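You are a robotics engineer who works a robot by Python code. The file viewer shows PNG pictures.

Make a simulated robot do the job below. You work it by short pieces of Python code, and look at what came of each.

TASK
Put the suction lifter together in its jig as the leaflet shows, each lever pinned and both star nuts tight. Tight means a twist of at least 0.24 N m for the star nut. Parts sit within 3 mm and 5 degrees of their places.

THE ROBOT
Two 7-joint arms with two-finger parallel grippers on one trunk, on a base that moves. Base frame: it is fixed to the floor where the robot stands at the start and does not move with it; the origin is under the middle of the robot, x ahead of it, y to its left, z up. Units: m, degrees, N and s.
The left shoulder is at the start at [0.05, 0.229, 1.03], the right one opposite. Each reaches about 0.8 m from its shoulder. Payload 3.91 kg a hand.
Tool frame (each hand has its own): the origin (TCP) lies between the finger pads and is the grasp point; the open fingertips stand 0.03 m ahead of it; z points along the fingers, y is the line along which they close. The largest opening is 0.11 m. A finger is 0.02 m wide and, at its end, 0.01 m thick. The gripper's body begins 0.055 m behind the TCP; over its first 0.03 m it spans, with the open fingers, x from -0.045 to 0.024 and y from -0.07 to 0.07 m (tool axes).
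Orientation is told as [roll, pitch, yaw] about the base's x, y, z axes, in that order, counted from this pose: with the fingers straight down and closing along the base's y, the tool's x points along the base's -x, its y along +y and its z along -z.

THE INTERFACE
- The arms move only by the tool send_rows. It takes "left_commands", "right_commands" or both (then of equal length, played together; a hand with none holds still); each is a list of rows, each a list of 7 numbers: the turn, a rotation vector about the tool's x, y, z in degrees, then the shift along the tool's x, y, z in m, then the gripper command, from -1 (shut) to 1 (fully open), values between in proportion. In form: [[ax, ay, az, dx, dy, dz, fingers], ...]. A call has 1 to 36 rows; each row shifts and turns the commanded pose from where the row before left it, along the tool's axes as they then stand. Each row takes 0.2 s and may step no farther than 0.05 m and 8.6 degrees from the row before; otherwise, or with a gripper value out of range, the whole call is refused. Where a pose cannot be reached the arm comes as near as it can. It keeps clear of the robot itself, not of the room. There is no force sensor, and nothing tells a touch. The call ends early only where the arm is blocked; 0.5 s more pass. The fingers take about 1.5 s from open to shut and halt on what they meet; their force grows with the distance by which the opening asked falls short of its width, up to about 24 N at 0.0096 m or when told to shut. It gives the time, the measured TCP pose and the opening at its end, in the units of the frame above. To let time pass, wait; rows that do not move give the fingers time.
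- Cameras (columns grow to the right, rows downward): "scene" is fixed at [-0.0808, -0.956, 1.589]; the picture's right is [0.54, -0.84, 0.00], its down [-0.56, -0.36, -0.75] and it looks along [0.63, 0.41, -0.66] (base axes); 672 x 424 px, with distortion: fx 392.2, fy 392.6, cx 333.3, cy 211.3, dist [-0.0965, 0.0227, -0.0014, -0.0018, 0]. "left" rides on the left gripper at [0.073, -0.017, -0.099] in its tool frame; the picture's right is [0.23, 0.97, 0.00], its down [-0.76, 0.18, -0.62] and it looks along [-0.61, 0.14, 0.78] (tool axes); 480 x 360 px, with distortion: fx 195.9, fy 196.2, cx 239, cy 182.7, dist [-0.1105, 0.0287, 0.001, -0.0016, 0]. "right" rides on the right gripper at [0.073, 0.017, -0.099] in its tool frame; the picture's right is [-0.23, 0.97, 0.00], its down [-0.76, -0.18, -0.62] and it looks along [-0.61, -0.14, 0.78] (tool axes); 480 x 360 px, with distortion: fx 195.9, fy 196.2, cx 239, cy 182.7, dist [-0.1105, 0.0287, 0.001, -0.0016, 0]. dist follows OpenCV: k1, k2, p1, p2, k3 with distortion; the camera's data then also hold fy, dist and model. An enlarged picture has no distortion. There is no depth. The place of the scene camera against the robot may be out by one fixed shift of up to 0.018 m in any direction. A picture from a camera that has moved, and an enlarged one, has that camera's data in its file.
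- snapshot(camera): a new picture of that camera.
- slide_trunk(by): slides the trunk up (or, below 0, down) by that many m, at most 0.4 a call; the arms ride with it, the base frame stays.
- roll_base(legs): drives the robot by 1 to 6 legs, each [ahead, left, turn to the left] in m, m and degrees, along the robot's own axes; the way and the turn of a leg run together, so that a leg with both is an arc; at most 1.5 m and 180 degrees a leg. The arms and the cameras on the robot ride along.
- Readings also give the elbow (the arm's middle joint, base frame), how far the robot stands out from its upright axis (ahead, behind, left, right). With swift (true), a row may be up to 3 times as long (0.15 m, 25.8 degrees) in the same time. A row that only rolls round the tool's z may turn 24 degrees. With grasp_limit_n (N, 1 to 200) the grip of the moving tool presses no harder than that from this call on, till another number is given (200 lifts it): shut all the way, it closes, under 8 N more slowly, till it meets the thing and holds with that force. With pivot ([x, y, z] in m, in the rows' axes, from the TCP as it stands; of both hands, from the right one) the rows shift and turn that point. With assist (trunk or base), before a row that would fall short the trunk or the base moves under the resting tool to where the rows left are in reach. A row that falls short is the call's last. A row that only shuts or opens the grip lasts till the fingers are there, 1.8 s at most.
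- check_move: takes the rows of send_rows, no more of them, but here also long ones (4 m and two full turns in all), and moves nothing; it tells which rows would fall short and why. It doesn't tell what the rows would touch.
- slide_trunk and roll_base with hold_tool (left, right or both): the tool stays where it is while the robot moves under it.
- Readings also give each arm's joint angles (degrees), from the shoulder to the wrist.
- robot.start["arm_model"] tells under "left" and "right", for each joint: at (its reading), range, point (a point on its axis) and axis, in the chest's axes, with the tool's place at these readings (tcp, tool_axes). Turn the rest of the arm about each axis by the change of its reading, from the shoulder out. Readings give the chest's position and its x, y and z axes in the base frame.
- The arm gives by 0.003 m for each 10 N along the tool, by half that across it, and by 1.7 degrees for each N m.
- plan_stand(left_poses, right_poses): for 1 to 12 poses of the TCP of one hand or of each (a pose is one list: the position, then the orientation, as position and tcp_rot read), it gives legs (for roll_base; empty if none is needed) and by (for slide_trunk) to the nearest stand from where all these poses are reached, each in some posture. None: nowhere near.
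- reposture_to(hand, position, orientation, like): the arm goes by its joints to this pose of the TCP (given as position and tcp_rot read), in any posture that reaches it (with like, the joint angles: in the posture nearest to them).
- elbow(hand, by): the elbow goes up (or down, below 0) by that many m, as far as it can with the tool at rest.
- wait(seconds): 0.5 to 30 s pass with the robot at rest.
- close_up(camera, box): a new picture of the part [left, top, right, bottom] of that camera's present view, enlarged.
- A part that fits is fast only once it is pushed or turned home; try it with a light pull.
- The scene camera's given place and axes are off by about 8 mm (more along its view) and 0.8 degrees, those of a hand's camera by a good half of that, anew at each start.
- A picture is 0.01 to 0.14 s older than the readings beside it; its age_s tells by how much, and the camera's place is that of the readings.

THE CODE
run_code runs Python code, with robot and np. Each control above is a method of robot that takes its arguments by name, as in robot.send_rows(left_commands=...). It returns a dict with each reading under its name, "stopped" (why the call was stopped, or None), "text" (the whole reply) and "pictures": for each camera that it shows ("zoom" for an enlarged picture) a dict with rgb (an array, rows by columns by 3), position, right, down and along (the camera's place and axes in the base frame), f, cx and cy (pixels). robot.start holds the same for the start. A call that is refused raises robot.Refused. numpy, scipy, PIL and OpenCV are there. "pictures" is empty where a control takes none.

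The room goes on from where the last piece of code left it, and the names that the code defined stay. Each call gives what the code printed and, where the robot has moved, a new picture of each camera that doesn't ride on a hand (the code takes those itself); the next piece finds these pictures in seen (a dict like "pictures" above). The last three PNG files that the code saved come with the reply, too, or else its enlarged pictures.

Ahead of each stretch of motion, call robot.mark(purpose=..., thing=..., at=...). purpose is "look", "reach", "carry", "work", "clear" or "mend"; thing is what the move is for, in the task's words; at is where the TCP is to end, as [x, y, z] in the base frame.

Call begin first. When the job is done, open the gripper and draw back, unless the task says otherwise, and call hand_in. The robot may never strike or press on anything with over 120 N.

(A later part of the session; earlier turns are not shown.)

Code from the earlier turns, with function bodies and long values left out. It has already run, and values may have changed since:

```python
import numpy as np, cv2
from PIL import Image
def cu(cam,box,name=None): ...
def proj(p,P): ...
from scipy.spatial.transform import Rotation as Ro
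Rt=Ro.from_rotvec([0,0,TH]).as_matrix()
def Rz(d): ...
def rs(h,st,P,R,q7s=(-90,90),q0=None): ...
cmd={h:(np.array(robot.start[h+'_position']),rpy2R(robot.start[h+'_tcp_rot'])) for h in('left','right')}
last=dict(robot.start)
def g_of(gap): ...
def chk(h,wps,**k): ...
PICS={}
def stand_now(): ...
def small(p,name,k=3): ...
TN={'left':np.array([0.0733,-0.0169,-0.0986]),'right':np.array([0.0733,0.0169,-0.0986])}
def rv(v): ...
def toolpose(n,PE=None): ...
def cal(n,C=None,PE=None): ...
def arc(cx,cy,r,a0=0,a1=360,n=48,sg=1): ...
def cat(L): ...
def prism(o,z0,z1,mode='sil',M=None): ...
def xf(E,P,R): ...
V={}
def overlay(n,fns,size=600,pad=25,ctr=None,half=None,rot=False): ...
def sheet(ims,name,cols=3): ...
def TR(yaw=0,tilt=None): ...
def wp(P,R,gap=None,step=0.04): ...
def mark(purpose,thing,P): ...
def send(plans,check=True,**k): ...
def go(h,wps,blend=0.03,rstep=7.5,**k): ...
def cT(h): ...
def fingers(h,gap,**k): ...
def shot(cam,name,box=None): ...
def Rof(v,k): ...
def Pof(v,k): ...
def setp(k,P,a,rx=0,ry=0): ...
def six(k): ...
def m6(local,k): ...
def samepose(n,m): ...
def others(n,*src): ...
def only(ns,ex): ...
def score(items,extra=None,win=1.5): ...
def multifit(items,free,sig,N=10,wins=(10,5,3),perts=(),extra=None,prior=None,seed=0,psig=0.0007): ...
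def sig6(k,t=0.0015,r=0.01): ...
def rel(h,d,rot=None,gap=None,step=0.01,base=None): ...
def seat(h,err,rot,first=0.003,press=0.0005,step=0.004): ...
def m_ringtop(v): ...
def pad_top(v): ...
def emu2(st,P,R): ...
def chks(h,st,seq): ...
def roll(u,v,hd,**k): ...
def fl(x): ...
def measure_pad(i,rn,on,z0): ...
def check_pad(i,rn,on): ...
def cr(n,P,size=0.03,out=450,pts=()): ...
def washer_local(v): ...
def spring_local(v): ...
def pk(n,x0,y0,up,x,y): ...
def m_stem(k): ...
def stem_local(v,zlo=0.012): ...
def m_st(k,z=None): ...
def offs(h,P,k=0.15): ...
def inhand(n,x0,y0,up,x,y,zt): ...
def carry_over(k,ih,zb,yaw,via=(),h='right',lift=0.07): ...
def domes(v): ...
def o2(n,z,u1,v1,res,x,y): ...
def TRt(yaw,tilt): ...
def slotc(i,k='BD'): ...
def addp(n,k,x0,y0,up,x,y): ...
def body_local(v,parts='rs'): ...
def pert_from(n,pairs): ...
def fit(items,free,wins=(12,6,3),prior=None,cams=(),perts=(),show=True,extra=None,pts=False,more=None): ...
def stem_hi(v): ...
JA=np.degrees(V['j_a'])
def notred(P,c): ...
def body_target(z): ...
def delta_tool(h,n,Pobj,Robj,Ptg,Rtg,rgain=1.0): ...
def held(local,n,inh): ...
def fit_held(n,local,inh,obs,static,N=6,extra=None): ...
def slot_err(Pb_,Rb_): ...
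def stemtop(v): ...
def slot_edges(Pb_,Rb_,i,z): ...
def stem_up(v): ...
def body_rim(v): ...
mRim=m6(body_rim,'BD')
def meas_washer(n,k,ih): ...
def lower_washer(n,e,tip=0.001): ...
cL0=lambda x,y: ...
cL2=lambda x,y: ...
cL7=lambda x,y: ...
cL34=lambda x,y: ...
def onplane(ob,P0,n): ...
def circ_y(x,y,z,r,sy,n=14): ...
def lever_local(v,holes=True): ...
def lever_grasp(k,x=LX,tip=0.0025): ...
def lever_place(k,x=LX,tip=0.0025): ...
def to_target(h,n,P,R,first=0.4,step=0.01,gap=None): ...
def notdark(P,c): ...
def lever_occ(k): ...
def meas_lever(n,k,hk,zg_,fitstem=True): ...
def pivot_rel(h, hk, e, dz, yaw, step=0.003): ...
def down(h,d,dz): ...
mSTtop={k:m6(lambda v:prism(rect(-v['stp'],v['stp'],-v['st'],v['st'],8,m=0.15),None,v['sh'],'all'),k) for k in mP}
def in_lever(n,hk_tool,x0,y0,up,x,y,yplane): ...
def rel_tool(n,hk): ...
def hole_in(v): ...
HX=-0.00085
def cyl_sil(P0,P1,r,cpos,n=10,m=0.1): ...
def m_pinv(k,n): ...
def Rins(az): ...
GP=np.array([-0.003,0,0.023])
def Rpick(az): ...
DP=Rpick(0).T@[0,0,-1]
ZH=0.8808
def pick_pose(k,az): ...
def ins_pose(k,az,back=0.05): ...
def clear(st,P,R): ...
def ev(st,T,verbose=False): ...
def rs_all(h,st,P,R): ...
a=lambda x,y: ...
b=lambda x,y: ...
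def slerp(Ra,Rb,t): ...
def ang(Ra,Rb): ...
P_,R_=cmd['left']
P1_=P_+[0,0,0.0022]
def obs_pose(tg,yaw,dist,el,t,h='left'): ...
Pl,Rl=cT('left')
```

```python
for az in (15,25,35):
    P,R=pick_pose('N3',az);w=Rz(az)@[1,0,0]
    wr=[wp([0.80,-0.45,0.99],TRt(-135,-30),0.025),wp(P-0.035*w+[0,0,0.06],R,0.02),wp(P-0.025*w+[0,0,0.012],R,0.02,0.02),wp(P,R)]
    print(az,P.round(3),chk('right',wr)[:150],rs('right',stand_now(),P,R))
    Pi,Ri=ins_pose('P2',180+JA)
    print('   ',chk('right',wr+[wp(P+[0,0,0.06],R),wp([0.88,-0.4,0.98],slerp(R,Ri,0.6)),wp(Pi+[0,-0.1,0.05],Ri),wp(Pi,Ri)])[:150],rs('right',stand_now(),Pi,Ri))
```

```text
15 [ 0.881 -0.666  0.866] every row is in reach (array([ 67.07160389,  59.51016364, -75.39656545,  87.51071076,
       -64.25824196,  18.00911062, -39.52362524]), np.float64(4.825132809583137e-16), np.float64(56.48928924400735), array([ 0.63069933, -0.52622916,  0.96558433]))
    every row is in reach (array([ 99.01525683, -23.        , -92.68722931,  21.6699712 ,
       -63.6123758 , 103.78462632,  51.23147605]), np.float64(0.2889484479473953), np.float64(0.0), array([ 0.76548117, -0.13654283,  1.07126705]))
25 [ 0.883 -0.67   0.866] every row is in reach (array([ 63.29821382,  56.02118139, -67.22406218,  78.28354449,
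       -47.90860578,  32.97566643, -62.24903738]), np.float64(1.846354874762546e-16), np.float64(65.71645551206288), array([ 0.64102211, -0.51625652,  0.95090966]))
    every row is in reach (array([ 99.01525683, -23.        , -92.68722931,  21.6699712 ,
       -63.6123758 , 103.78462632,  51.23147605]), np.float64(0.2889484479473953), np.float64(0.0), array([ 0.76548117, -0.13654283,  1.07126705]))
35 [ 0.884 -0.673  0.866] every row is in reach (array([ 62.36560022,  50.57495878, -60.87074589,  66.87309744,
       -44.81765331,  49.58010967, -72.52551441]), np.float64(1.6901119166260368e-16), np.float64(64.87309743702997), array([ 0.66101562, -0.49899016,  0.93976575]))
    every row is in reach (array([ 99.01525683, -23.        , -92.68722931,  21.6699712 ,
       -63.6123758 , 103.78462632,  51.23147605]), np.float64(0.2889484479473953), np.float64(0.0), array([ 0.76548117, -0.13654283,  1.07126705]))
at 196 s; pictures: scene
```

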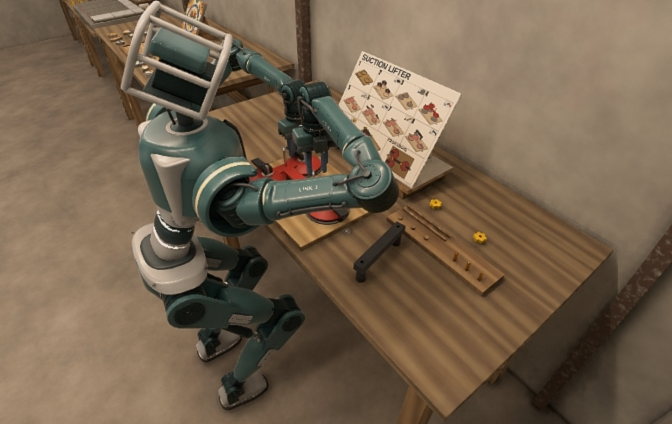

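```python
print([ (j['range']) for j in robot.start['arm_model']['right']['joints']] if 'joints' in robot.start['arm_model']['right'] else robot.start['arm_model']['right'].keys())
print(last['right_joint angles'],Rt.T@np.array(last['right_elbow']))
q0=last['right_joint angles']
for az in (5,15,25,35):
    P,R=pick_pose('N3',az)
    q,e,m,E=rs('right',stand_now(),Rt@P,Rt@R,q0=q0);print(az,q.round(0),round(e,4),round(m),E.round(3),'wrist',(P+R@[0,0,-0.2]).round(3))
Pi,Ri=ins_pose('P2',180+JA)
q,e,m,E=rs('right',stand_now(),Rt@Pi,Rt@Ri,q0=q0);print(q.round(0),round(e,4),round(m),E.round(3),'wrist',(Pi+Ri@[0,0,-0.2]).round(3))
```

```text
dict_keys(['at', 'range', 'point', 'axis', 'slides', 'tcp', 'tool_axes'])
[114.1, 47.2, -81.4, 127.2, -60.6, 100.0, 8.0] [ 0.67671882 -0.48826171  1.1231    ]
5 [ 76.  98. -96.  83.   0.  22. -94.] 0.0 49 [ 0.442 -0.568  1.032] wrist [ 0.694 -0.679  0.935]
15 [ 71.  94. -92.  73.   0.  39. -97.] 0.0 53 [ 0.463 -0.57   1.029] wrist [ 0.7   -0.715  0.935]
25 [ 68.  88. -88.  60.  -3.  55. -98.] 0.0 58 [ 0.492 -0.57   1.019] wrist [ 0.712 -0.749  0.935]
35 [  68.   80.  -86.   43.   -7.   73. -100.] 0.0 41 [ 0.535 -0.565  1.002] wrist [ 0.73  -0.781  0.935]
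[ 106.   -2. -106.   63.  -51.   93.   59.] 0.0 21 [ 0.783 -0.245  1.109] wrist [ 0.958 -0.     1.089]
at 196 s; pictures: none, as the robot has not moved
```

```python
Pl,Rl=cT('left')
Po,Ro_=obs_pose([0.85,0,0.88],260,0.285,58,32)
wl=[wp(Pl+[0,0.002,0.05],Rl,0.04,0.025),wp([0.85,0.14,0.99],TR(170),0.05),wp(Po,Ro_,0.07)]
mark('clear','third lever',Po)
go('left',wl)
AZ=18
P,R=pick_pose('N3',AZ);w=Rz(AZ)@[1,0,0]
wr=[wp([0.80,-0.45,0.99],TRt(-135,-30),0.025),wp(P-0.04*w+[0,0,0.06],R,0.02),wp(P-0.025*w+[0,0,0.012],R,0.02,0.02)]
mark('reach','pin',P)
go('right',wr)
shot('right','R59');shot('left','L59');small(PICS['R59'],'a.png');small(PICS['L59'],'b.png')
```

```text
left T [0.8878 0.1199 0.9879] [  0.1 -31.8 -99.6] gap 0.0702 | read-cmd mm [-1.  -2.5  1.6] [ 0.18 -0.12  0.45] q [130.7, 53.4, -120.8, 102.8, -40.2, 70.3, 121.5]
t 202.4 stand (np.float64(0.4469), np.float64(-0.0285), np.float64(-3.3), -0.0014) stopped None
right T [ 0.8544 -0.6784  0.8795] [-1.000e-01  6.990e+01 -1.621e+02] gap 0.0206 | read-cmd mm [-3.5 -3.3  1.2] [ 0.    0.11 -0.01] q [114.5, 99.4, -125.3, 71.9, -16.9, 46.3, -87.2]
t 206.0 stand (np.float64(0.4469), np.float64(-0.0285), np.float64(-3.3), -0.0002) stopped None
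at 206 s; pictures: scene, a.png, b.png
```

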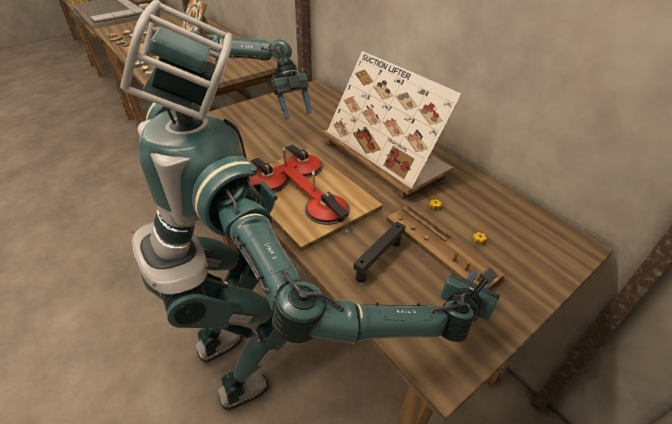

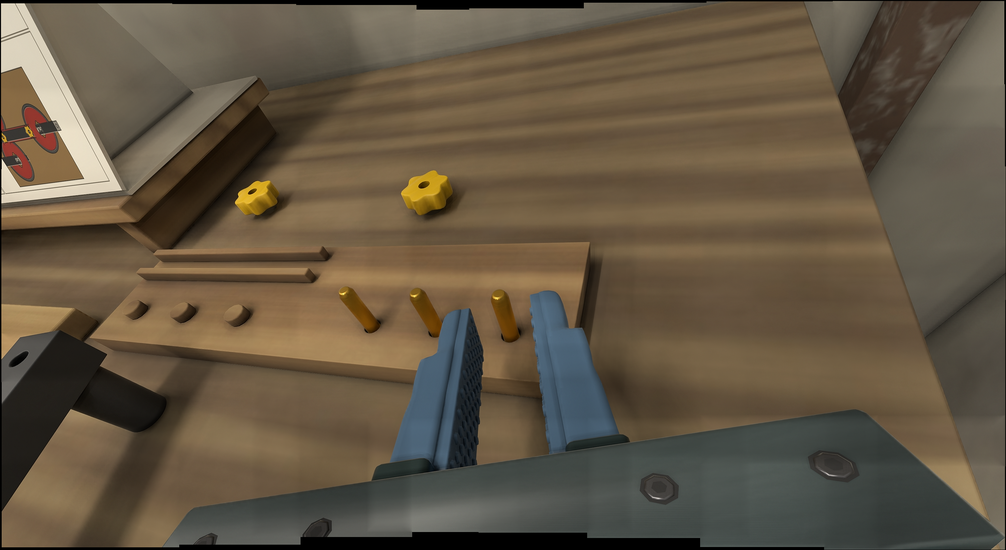

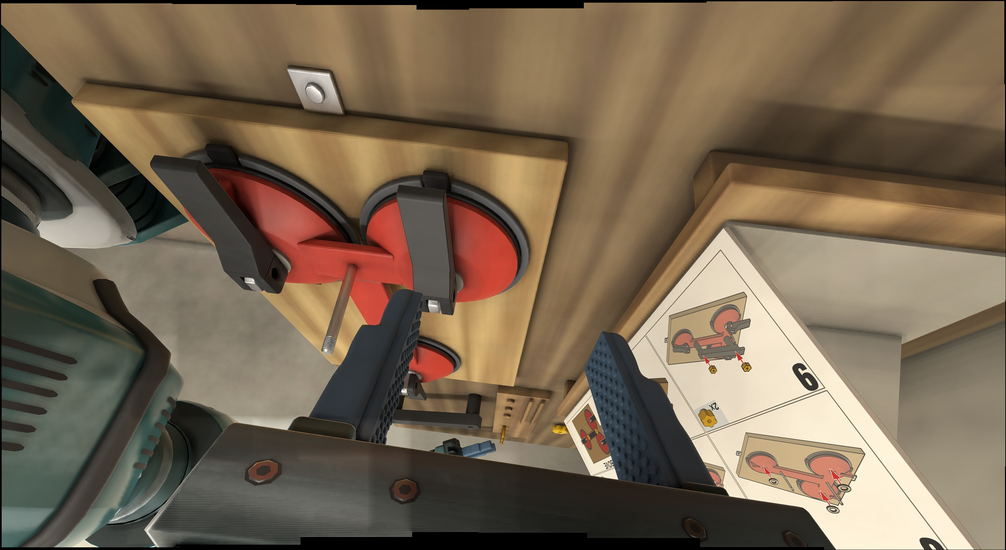

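```python
n='R59'
pts=[[V[k+'_u'],V[k+'_v'],z] for k in('N1','N2','N3') for z in (V['pz'],0.8343)]
sheet([cr(n,[V['N3_u'],V['N3_v'],0.85],0.03,700,pts),cr(n,[V['N1_u'],V['N1_v'],0.85],0.03,700,pts)],'a.png')
```

```text
at 206 s; pictures: a.png
```

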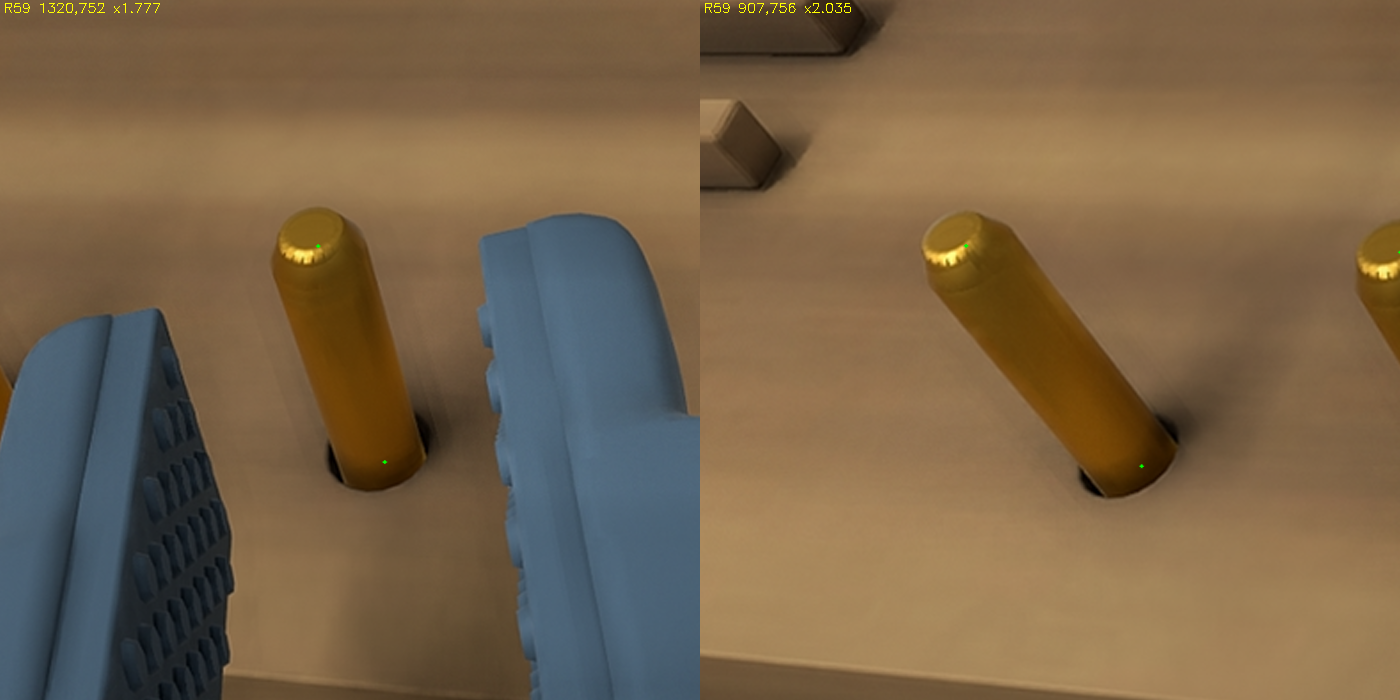

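```python
V.update(pe=0.0027,pc=0.003,pL=0.041)
def pin_edges(v,P0,d,cpos,s0=0.0035,s1=None,ends=(0,1),nn=12):
    L=v['pL'];r=v['pr_'];s1=L-0.0035 if s1 is None else s1
    E=[cyl_sil(P0+d*s0,P0+d*s1,r,cpos,nn,0.02)]
    a=np.cross(d,[0.3,0.5,0.8]);a/=np.linalg.norm(a);b=np.cross(d,a);t=np.radians(np.arange(0,360,15));rad=np.outer(np.cos(t),a)+np.outer(np.sin(t),b);T=np.cross(d,rad)
    k=(r-v['pe'])/v['pc']
    for e in ends:
        o=-d if e==0 else d;C=P0+d*L*e;nc=(rad+k*o)/np.hypot(1,k)
        E.append((C+rad*v['pe'],T,nc,np.tile(o,(len(t),1)),np.zeros(len(t),int)))
    return cat(E)
def m_pinV(k,n,s1=0.026):
    cp=cal(n)['position']
    return lambda v: pin_edges(v,np.array([v[k+'_u'],v[k+'_v'],v['pz']]),rv(np.array([v[k+'_rx'],v[k+'_ry'],0]))@[0,0,-1.],cp,s1=s1,ends=(0,))
def m_hole(k): return lambda v: (lambda E:(E[0],E[1],E[2],E[3],np.ones(len(E[0]),int)))(prism(arc(v[k+'_u'],v[k+'_v'],0.0046,n=24),None,v['ztr']))
for k in('N1','N2','N3'): V[k+'_rx']=0;V[k+'_ry']=0
n='R59';ms={k:m_pinV(k,n,0.026 if k!='N2' else 0.018) for k in('N1','N2','N3')}
old={k:V[k] for k in V if k[0]=='N' or k=='pz'}
multifit([(ms[k],[n]) for k in ms],['pr_','pe'],{},N=8,perts=[n],psig=0.001,wins=(14,7,3))
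fr=[k+s for k in ms for s in('_u','_v')]
fit([(ms[k],[n]) for k in ms],fr+['pr_','pe'],wins=(5,3))
sheet([overlay(n,[ms['N3']],600),overlay(n,[ms['N1']],600)],'a.png')
```

```text
scores [73, 65, 62, 72, 74, 75, 74, 75]
pr_=3.92(0.03) pe=3.35(0.30)
{'R59': [0.4, -0.1, -0.5]}
R59:34/0.33 R59:34/0.54 R59:31/0.28
N1_u=903.28(0.22) N1_v=-579.87(0.27) N2_u=902.88(0.24) N2_v=-620.24(0.21) N3_u=902.58(0.27) N3_v=-660.48(0.14) pr_=3.96(0.03) pe=2.82(0.22)
R59:34/0.16 R59:33/0.07 R59:33/0.13
at 206 s; pictures: a.png
```

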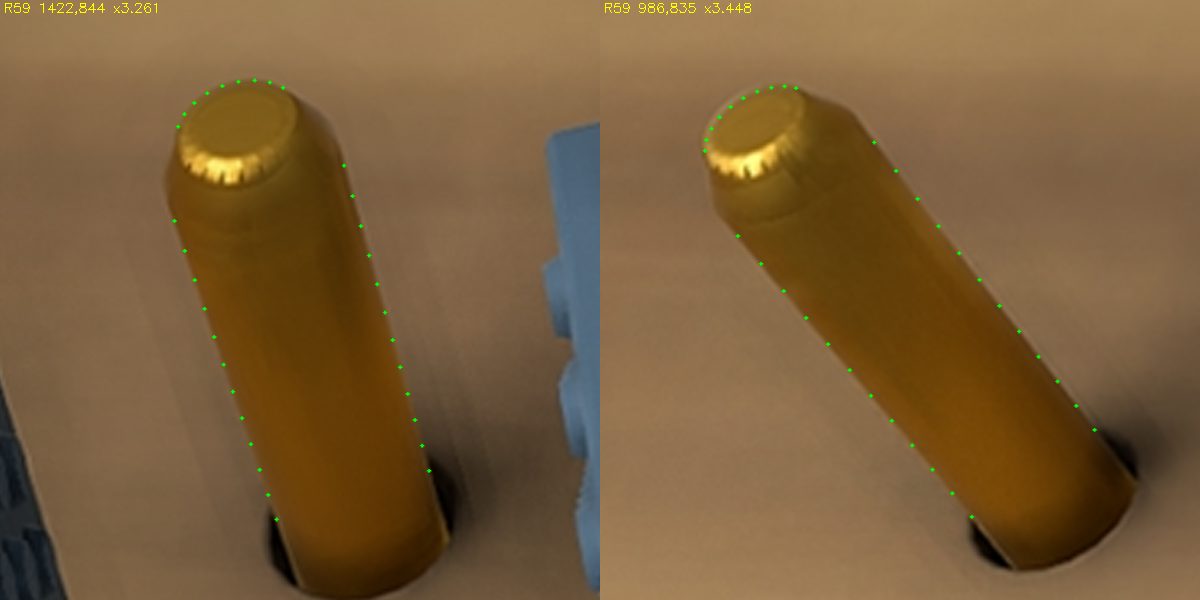

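```python
P,R=pick_pose('N3',AZ)
Pt_,Rt_=toolpose('R59');d=P-Pt_;dr=Ro.from_matrix(R@Rt_.T).as_rotvec(degrees=True);print(d*1000,dr)
go('right',[rel('right',d*[0.6,0.6,0.75],dr*0.5,0.02,0.012),rel('right',d,dr*0.5,0.02,0.006)],blend=0.005)
n='R60';shot('right',n,box=[100,40,380,240])
ms={k:m_pinV(k,n,0.026) for k in('N1','N3')}
multifit([(ms[k],[n]) for k in ms],[],{},N=8,perts=[n],psig=0.001,wins=(14,7,3))
def pin_in_tool(n,k):
    P,R=toolpose(n);return R.T@(np.array([V[k+'_u'],V[k+'_v'],V['pz']-0.007])-P)
print(pin_in_tool(n,'N3')*1000,GP)
sheet([overlay(n,[ms['N3']],700,half=260)],'a.png');small(PICS[n],'b.png',2)
```

```text
[ 27.83466129  11.41264203 -12.35069808] [-0.02253173  0.05707902  0.20871223]
right T [ 0.8845 -0.6675  0.8669] [  -0.2   69.9 -162.2] gap 0.0206 | read-cmd mm [-1.3 -3.8  1. ] [ 0.05  0.09 -0.12] q [114.2, 94.0, -131.1, 70.5, -7.8, 42.5, -92.7]
t 207.1 stand (np.float64(0.4469), np.float64(-0.0285), np.float64(-3.3), -0.0002) stopped None
scores [60, 60, 60, 60, 60, 60, 60, 60]
{'R60': [-0.8, -0.1, 0.3]}
R60:34/0.16 R60:33/0.39
[-3.1701161  -0.23118563 22.82687923] [-0.003  0.     0.023]
at 207 s; pictures: scene, a.png, b.png
```

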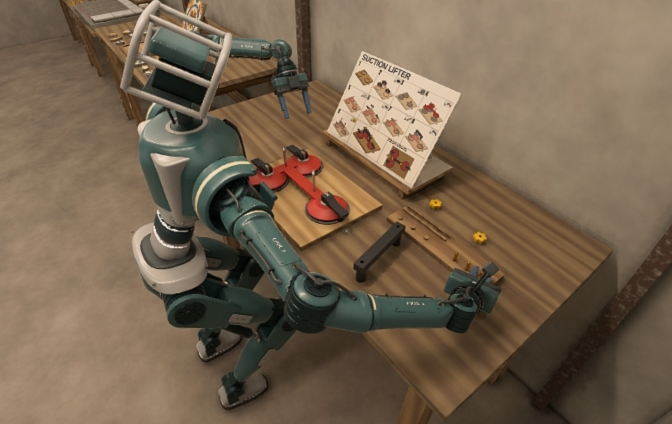

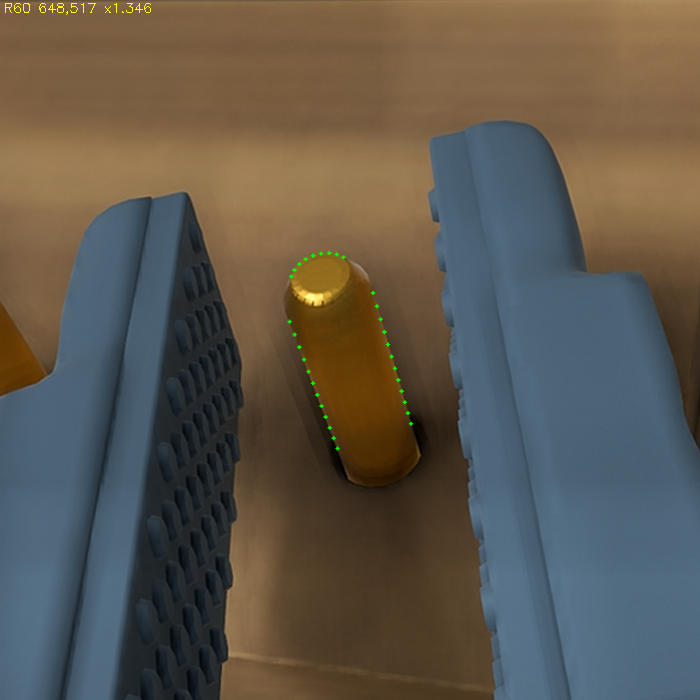

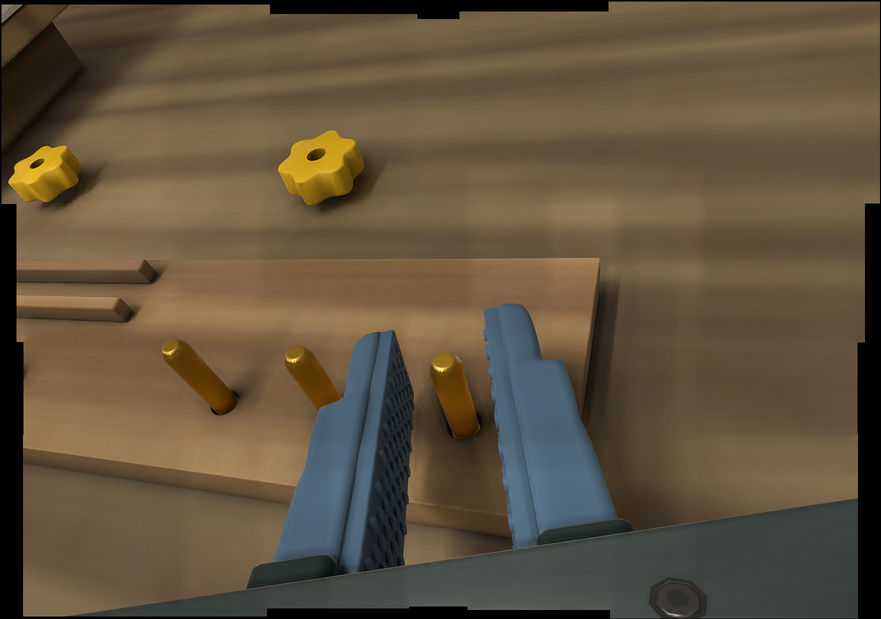

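```python
fingers('right',0)
shot('right','R61',box=[180,80,330,220])
Pi,Ri=ins_pose('P2',180+JA)
mark('carry','pin',Pi)
go('right',[rel('right',[0,0,0.016],step=0.006),rel('right',[0,0,0.045],step=0.02)],blend=0.003)
shot('right','R62',box=[180,80,330,220])
sc=cu('scene',[440,235,520,300])
a=PICS['R61']['rgb'];b=PICS['R62']['rgb']
sheet([cv2.resize(a,(700,int(700*a.shape[0]/a.shape[1]))),cv2.resize(b,(700,int(700*a.shape[0]/a.shape[1])))],'a.png');Image.fromarray(sc['rgb']).save('b.png')
```

```text
right T [ 0.8844 -0.6676  0.8669] [  -0.2   69.9 -162.2] gap 0.0067 | read-cmd mm [-1.4 -3.8  1. ] [ 0.05  0.09 -0.12] q [114.2, 94.0, -131.1, 70.5, -7.8, 42.5, -92.7]
t 207.9 stand (np.float64(0.4469), np.float64(-0.0285), np.float64(-3.3), -0.0002) stopped None
right T [ 0.8822 -0.6664  0.9113] [  -0.2   69.8 -162.3] gap 0.0067 | read-cmd mm [-3.6 -2.6  0.4] [ 0.02  0.18 -0.22] q [114.1, 96.6, -120.5, 73.2, -22.3, 44.4, -79.2]
t 209.4 stand (np.float64(0.4469), np.float64(-0.0285), np.float64(-3.3), -0.0002) stopped None
at 209 s; pictures: scene, a.png, b.png
```

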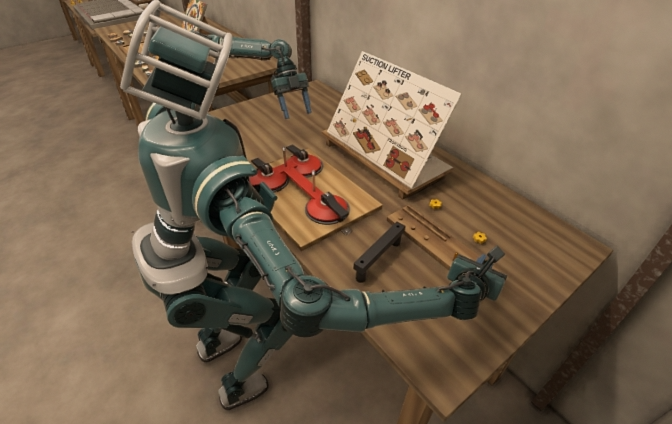

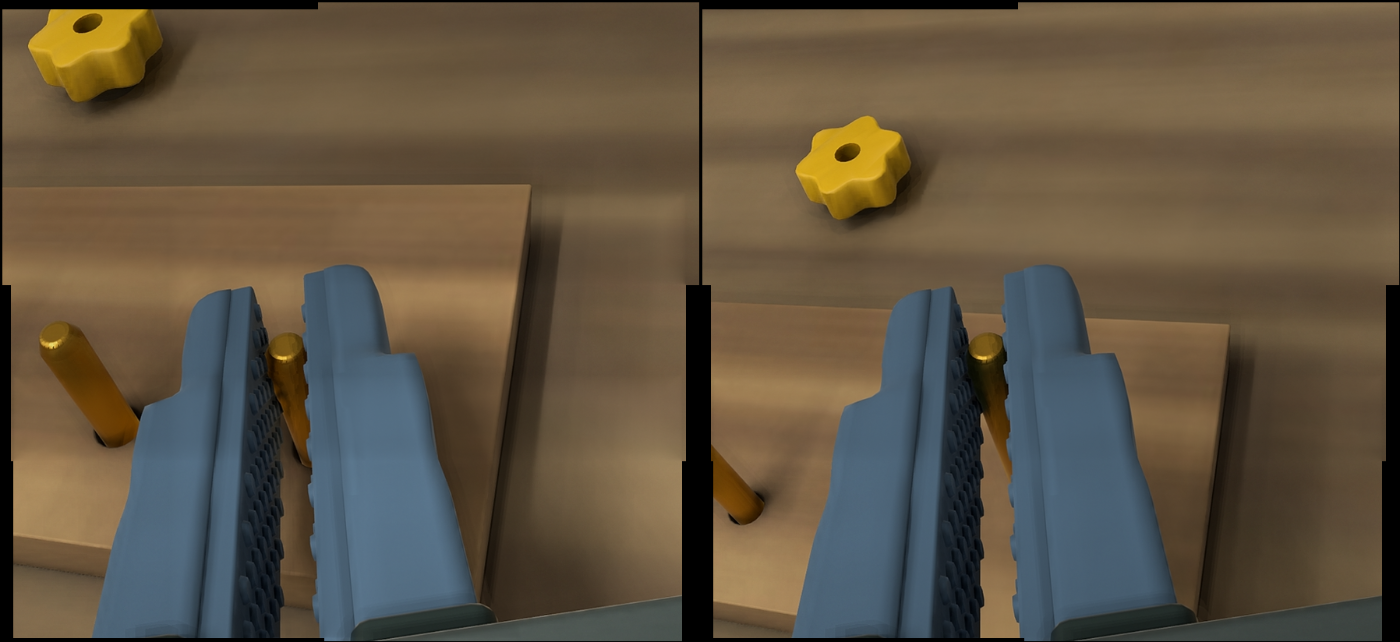

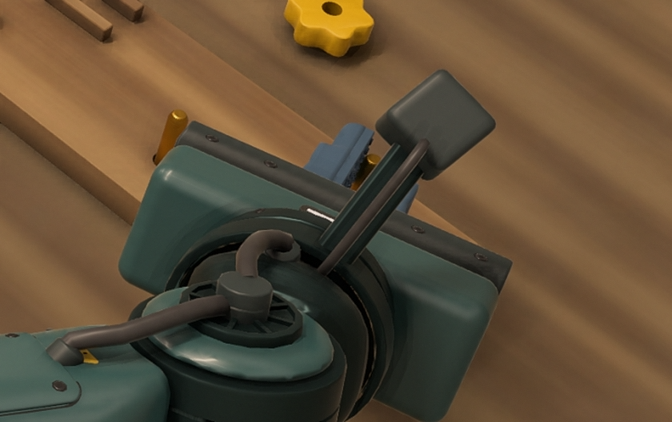

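```python
Pi,Ri=ins_pose('P2',180+JA,0.06)
Pc,Rc=cT('right')
o=offs('right',Pi);print(o)
wr=[wp(Pc+[0,0.03,0.035],slerp(Rc,Ri,0.05)),wp([0.88,-0.4,0.98],slerp(Rc,Ri,0.6)),wp(Pi+[0.003,-0.1,0.05],Ri),wp(Pi+[0.002,-0.01,0.015],Ri,None,0.03),wp(Pi+[0,0,0.003],Ri,None,0.01)]
print(chk('right',wr)[:200])
go('right',wr)
shot('right','R63');shot('left','L63');small(PICS['R63'],'a.png');small(PICS['L63'],'b.png')
```

```text
[-0.00245911 -0.00338177  0.00087748]
every row is in reach
right T [ 0.9004 -0.0028  0.9025] [ 1.000e-01 -1.980e+01  1.794e+02] gap 0.0067 | read-cmd mm [ 0.4 -2.8 -1.9] [-0.1  -0.2  -0.03] q [99.0, -2.4, -94.4, 60.0, -62.7, 100.5, 60.8]
t 214.0 stand (np.float64(0.4469), np.float64(-0.0285), np.float64(-3.3), -0.001) stopped None
at 214 s; pictures: scene, a.png, b.png
```

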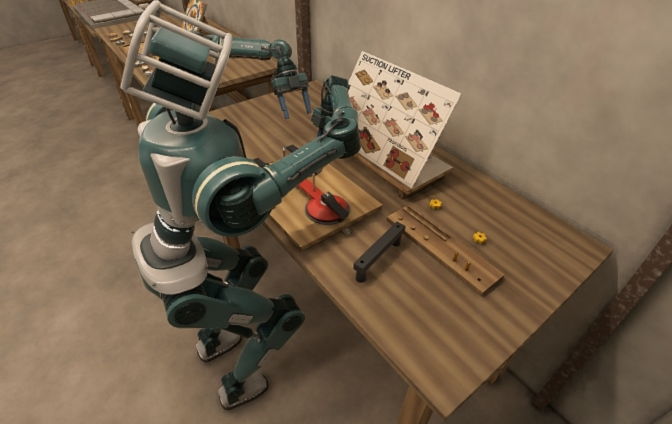

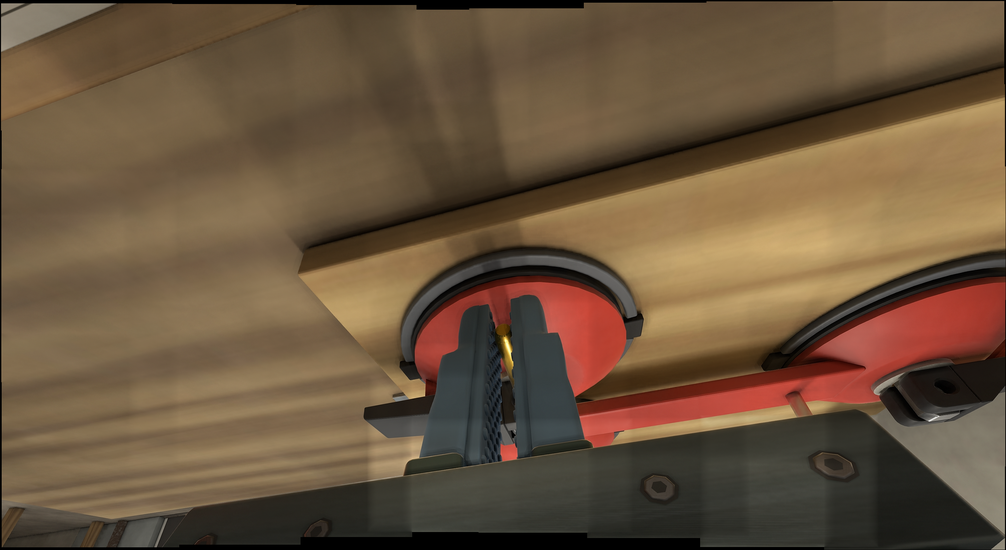

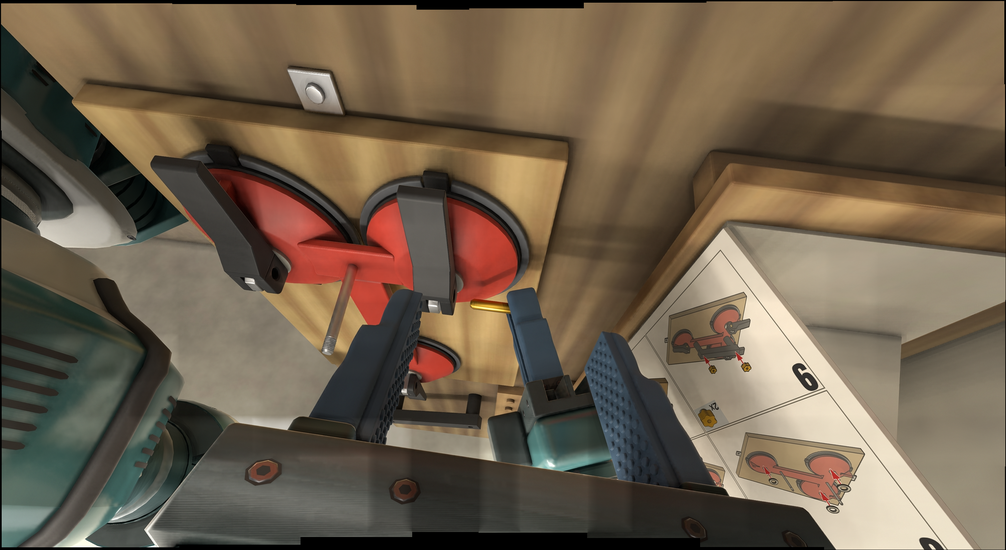

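```python
mLV={k:m6(lever_local,k) for k in('LV0','LV1','LV2')}
others('L63','R63')
multifit([(m_ringtop,['R63']),(mRim,['R63']),(mLV['LV2'],['R63'])],[],{},N=8,perts=['R63'],psig=0.001)
multifit([(m_ringtop,['L63']),(mRim,['L63']),(mLV['LV2'],['L63']),(mLV['LV1'],['L63'])],[],{},N=8,perts=['L63'],psig=0.001)
sheet([overlay('R63',[m_ringtop,mRim,mLV['LV2']],750,ctr=[0.85,0,0.87],half=450),overlay('L63',[m_ringtop,mRim,mLV['LV2'],mLV['LV1']],750,ctr=[0.83,0.03,0.87],half=330)],'a.png')
Pt_,Rt_=toolpose('R63');print(Pt_,Pt_+Rt_@GP,Rt_@DP)
```

```text
scores [54, 54, 54, 45, 56, 55, 54, 53]
{'R63': [0.3, 0.2, 1.1]}
R63:71/0.62 R63:21/1.18 R63:9/0.80
scores [174, 173, 173, 173, 173, 171, 173, 173]
{'L63': [1.4, 0.2, 0.6]}
L63:137/0.99 L63:50/1.96 L63:60/0.26 L63:67/0.59
[ 0.90059132 -0.00258282  0.90320972] [ 0.89001066 -0.00249655  0.88256893] [-0.99993362  0.01034585 -0.00507186]
at 214 s; pictures: a.png
```

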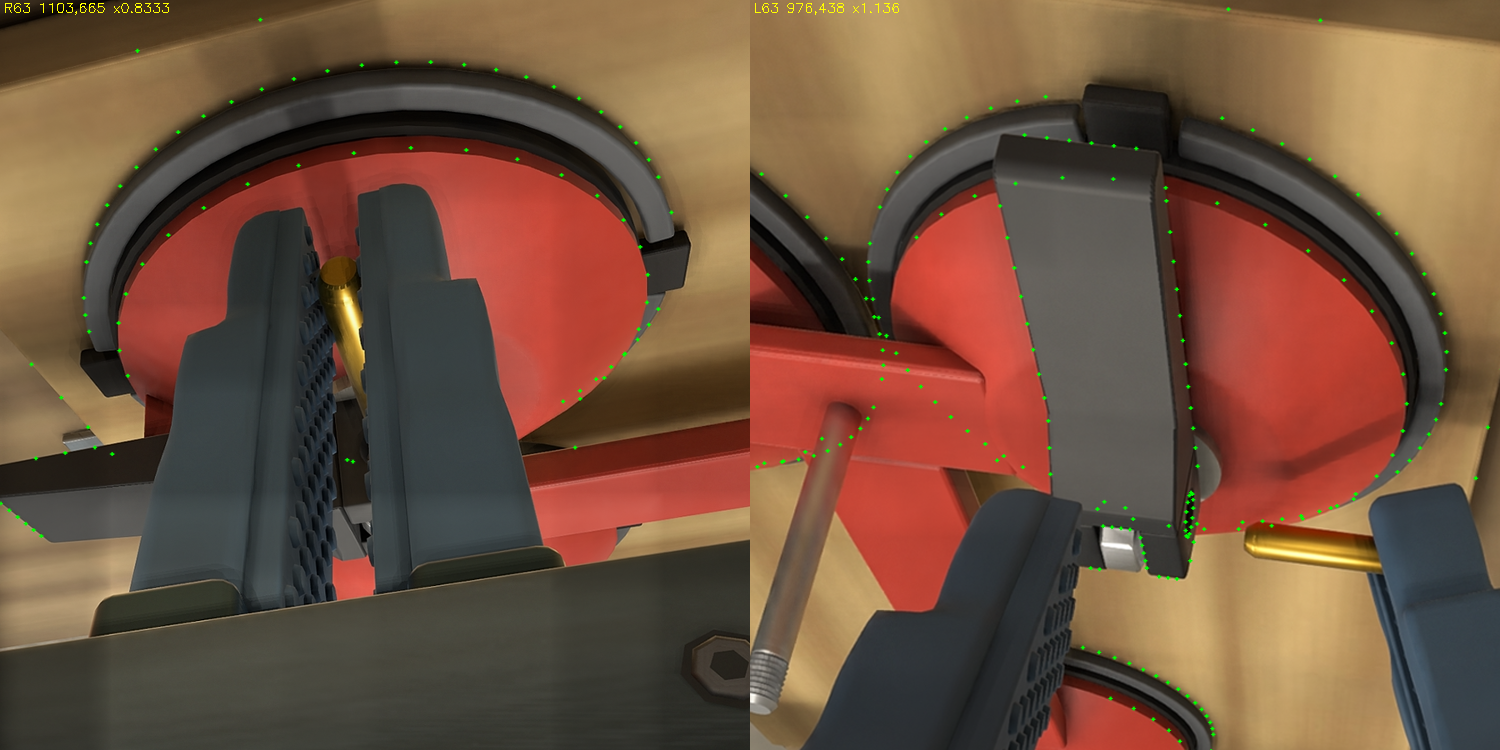

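```python
V.update(gx=GP[0],gy=0.0,gz=GP[2],g_a=0.0,g_rx=0.0)
def pin_tool(v):
    d=rv(np.array([0,v['g_a'],0]))@DP;d=d/np.linalg.norm(d);d=d+np.array([0,v['g_rx'],0]);return np.array([v['gx'],v['gy'],v['gz']])-0.007*d,d
def pin_world(n,v=None):
    v=V if v is None else v;P,R=toolpose(n,v.get('_PE'));p,d=pin_tool(v);return P+R@p,R@d
def m_heldpin(nh,n,s0=0.0035,ends=(0,1),s1=None):
    cp=cal(n)['position']
    def f(v):
        v={k:x for k,x in v.items() if k!='_PE'};return pin_edges(v,*pin_world(nh,v),cp,s0=s0,ends=ends,s1=s1)
    return f
def fit_pin(nr,nl,free=('gx','gz','g_a','pL'),s1=None):
    a=m_heldpin(nr,nr,ends=(0,),s1=0.024);b=m_heldpin(nr,nl,s0=0.018,ends=(1,) if s1 is None else (),s1=s1)
    PICS[nl].pop('others',None)
    multifit([(a,[nr]),(b,[nl])],list(free),{'gx':0.0004,'gz':0.0006,'g_a':0.01,'pL':0.0015},N=10,wins=(10,5,3))
    others(nl,nr)
    return [overlay(nr,[a],600,half=130),overlay(nl,[b],600,half=130)]
ims=fit_pin('R63','L63',('gx','gy','gz','g_a','pL'))
p,d=pin_world('R63');print(p,d,p+d*V['pL'])
sheet(ims,'a.png')
```

```text
scores [26, 26, 26, 27, 27, 26, 43, 27, 27, 26]
gx=-2.27(0.24) gy=-0.05(0.10) gz=20.79(0.34) g_a=-0.10(0.62) pL=43.49(0.37)
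R63:10/0.26 L63:36/0.08
[ 0.89844484 -0.00253078  0.88442391] [-0.99994099  0.01034792 -0.00330623] [ 0.85496205 -0.0020808   0.88428013]
at 214 s; pictures: a.png
```

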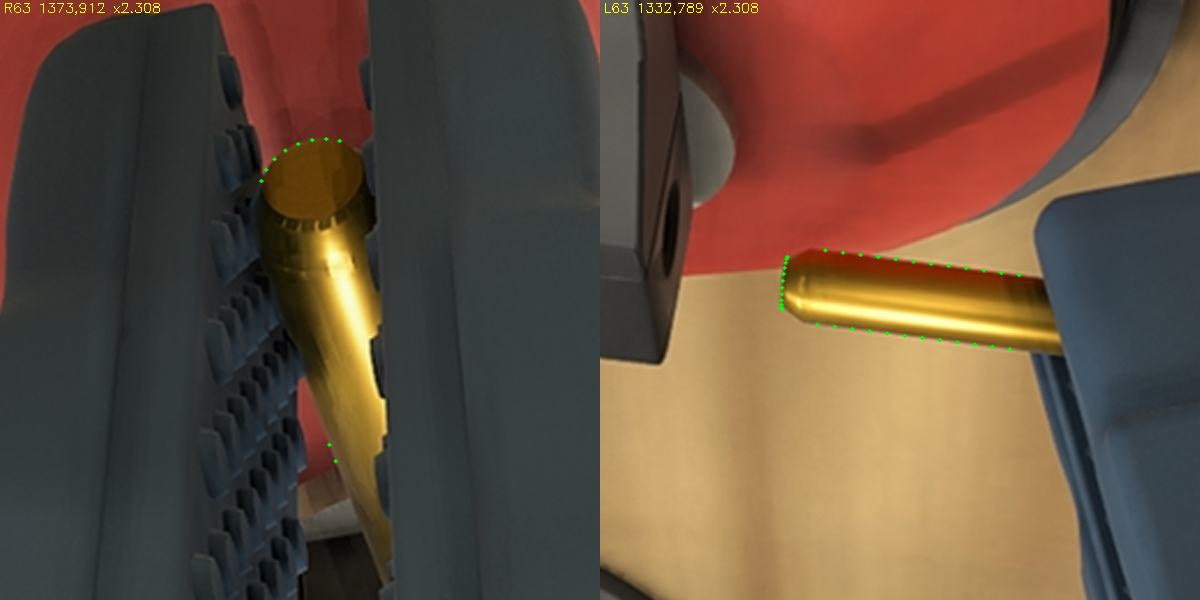

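```python
print(V['hx'],V['hz'],V['hr'],HX if 'HX' in globals() else None,ZH)
def hole_c(k,side):
    # centre of hole mouth on the +u (side=1) or -u face
    R=Rof(V,k);s=np.sign(R[0,1])*side;return Pof(V,k)+R@[V['hx'],s*V['lw'],V['hz']]
def m_mouth(k,side,r='hr'):
    def f(v):
        R=Rof(v,k);s=np.sign(R[0,1])*side;return xf(circ_y(v['hx'],s*v['lw'],v['hz'],v[r],s,28),Pof(v,k),R)
    return f
c=hole_c('LV2',1);print(c)
p,d=pin_world('R63')
sheet([overlay('L63',[m_mouth('LV2',1)],700,ctr=c,half=70),overlay('L63',[m_mouth('LV1',1)],700,ctr=hole_c('LV1',1),half=70)],'a.png')
sheet([overlay('R63',[mLV['LV2']],700,ctr=c,half=130),overlay('R63',[m_mouth('LV0',1)],700,ctr=hole_c('LV0',1),half=160)],'b.png')
```

```text
-0.0006349501725520672 0.01190044409863721 0.00520452417565296 -0.00085 0.8808
[0.84214195 0.00089529 0.8811037 ]
at 214 s; pictures: a.png, b.png
```

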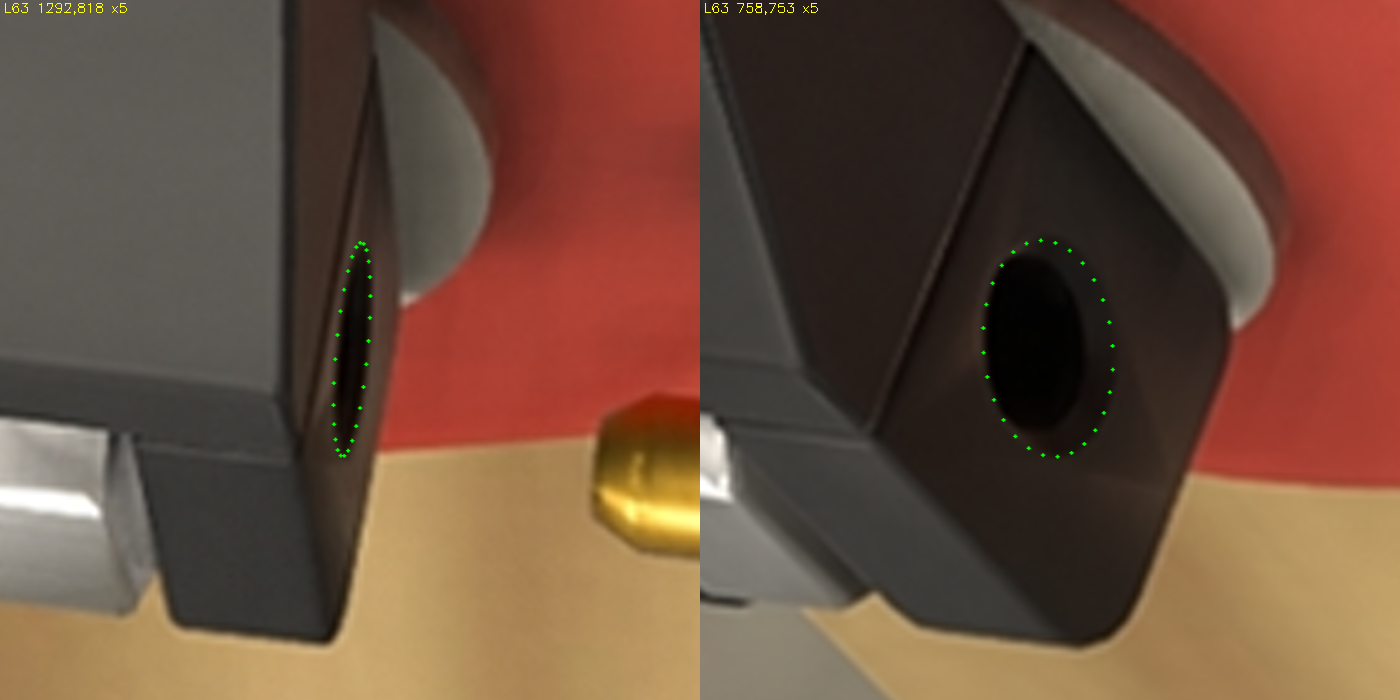

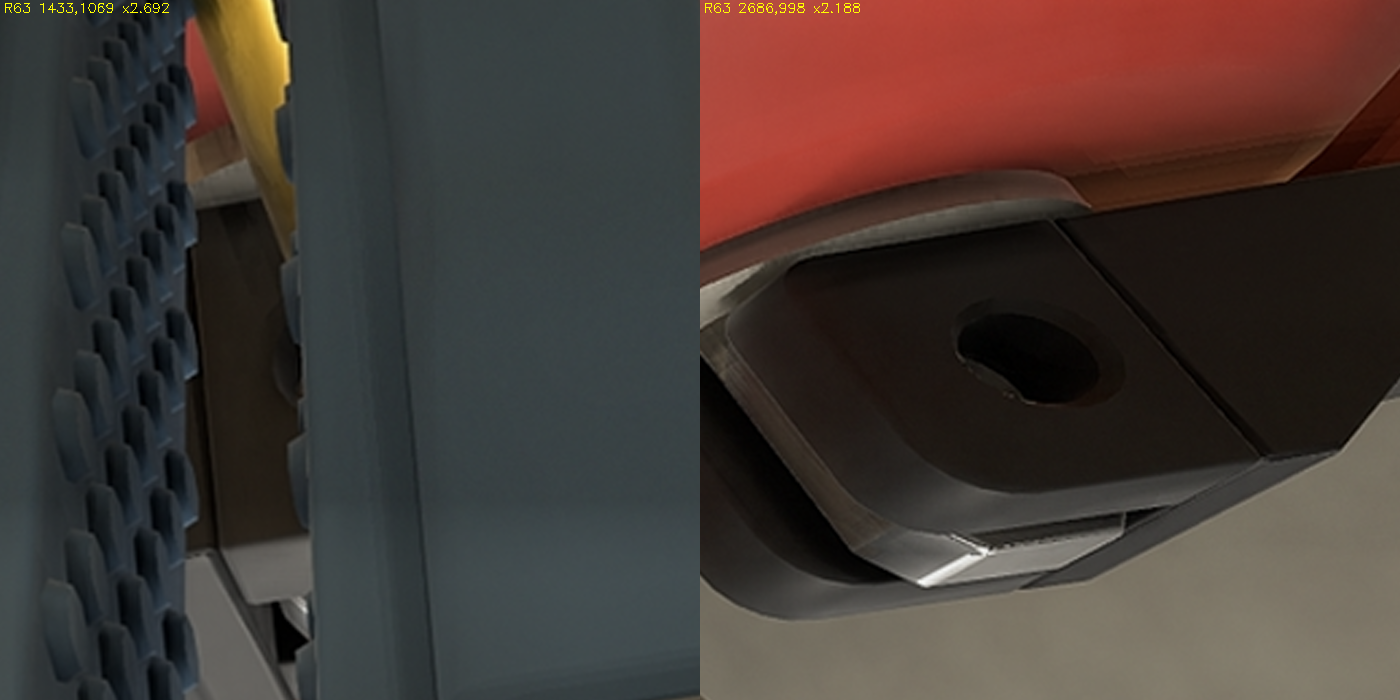

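```python
def rawov(n,pts,ctr,half,size=700,gain=2.0):
    c=cal(n);ct=proj(c,ctr);x0,y0=int(ct[0]-half),int(ct[1]-half);im=c['rgb'][max(y0,0):y0+2*half,max(x0,0):x0+2*half]
    im=cv2.resize(im,(size,size),interpolation=cv2.INTER_CUBIC);im=(255*(im/255.)**(1/gain)).astype(np.uint8).copy();k=size/(2*half)
    for q in proj(c,np.array(pts)): cv2.circle(im,(int(((q[0]-x0+0.5)*k-0.5)*16),int(((q[1]-y0+0.5)*k-0.5)*16)),20,(0,255,0),-1,cv2.LINE_AA,4)
    return im
def face_pts(k,side):
    R=Rof(V,k);s=np.sign(R[0,1])*side
    return np.r_[m_mouth(k,side)(V)[0],[Pof(V,k)+R@[V['ls'],s*V['lw'],z] for z in np.linspace(0,V['lh'],9)],[Pof(V,k)+R@[x,s*V['lw'],z] for x in np.linspace(-0.008,0.005,5) for z in(0,V['lh'])]]
sheet([rawov('R63',face_pts('LV2',1),hole_c('LV2',1),110),rawov('L63',face_pts('LV1',1),hole_c('LV1',1),80)],'a.png')
```

```text
at 214 s; pictures: a.png
```

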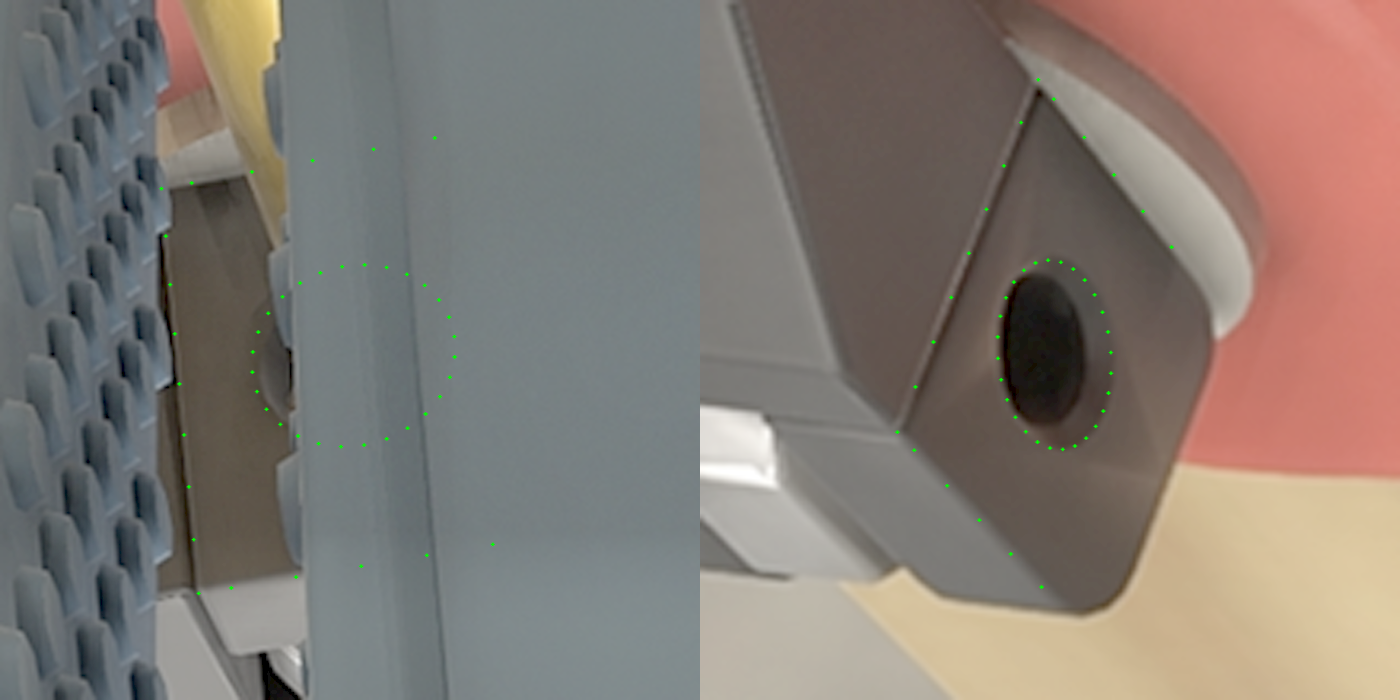

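```python
def meas_pin(nr,nl,lv,side,free=('gx','gz','g_a'),s1=None):
    others(nl,nr)
    multifit([(m_ringtop,[nr]),(mRim,[nr]),(mLV[lv],[nr])],[],{},N=8,perts=[nr],psig=0.001)
    multifit([(m_ringtop,[nl]),(mRim,[nl]),(mLV['LV2'],[nl]),(mLV['LV1'],[nl])],[],{},N=4,perts=[nl],psig=0.001)
    ims=fit_pin(nr,nl,free,s1)
    p,d=pin_world(nr);tip=p+d*V['pL'];c=hole_c(lv,side);t=(c[0]-p[0])/d[0];e=p+d*t-c
    print('tip',tip.round(4),'dir',d.round(4),'to face mm',round((t-V['pL'])*1000,2),'miss v,z mm',(e[1:]*1000).round(2),'end out mm',round(t*1000,2))
    return t-V['pL'],e,ims+[rawov(nr,face_pts(lv,side),c,110,600)]
p,d=pin_world('R63');tip=p+d*V['pL'];c=hole_c('LV2',1)
dd=c+[0.0028,-0.0001,-0.0001]-tip;print(dd*1000)
mark('work','pin',cT('right')[0]+dd+[-0.028,0,0])
go('right',[rel('right',dd*[0.4,0.9,0.9],step=0.004),rel('right',dd,step=0.003)],blend=0.002)
shot('right','R64');shot('left','L64')
g,e,ims=meas_pin('R64','L64','LV2',1);sheet(ims,'a.png')
```

```text
[-10.02009783   2.87609371  -3.27643655]
right T [0.8912 0.0011 0.9008] [ 1.000e-01 -1.980e+01  1.794e+02] gap 0.0067 | read-cmd mm [ 1.2 -1.9 -0.3] [-0.1  -0.2  -0.03] q [99.0, -1.7, -94.2, 63.0, -62.5, 99.5, 63.0]
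t 215.1 stand (np.float64(0.4469), np.float64(-0.0285), np.float64(-3.3), -0.001) stopped None
scores [59, 59, 59, 58, 59, 56, 58, 59]
{'R64': [0.9, -0.1, 0.7]}
R64:74/0.73 R64:32/0.98 R64:13/1.68
scores [162, 164, 164, 148]
{'L64': [1.4, 0.2, 0.7]}
L64:125/0.94 L64:44/1.99 L64:60/0.25 L64:64/0.52
scores [36, 35, 36, 36, 36, 36, 36, 36, 35, 36]
gx=-2.57(0.13) gz=21.23(0.21) g_a=-1.15(0.43)
R64:10/0.29 L64:36/0.51
tip [0.8453 0.0012 0.8826] dir [-0.9998  0.0103  0.0163] to face mm 3.17 miss v,z mm [0.32 1.5 ] end out mm 46.66
at 215 s; pictures: scene, a.png
```

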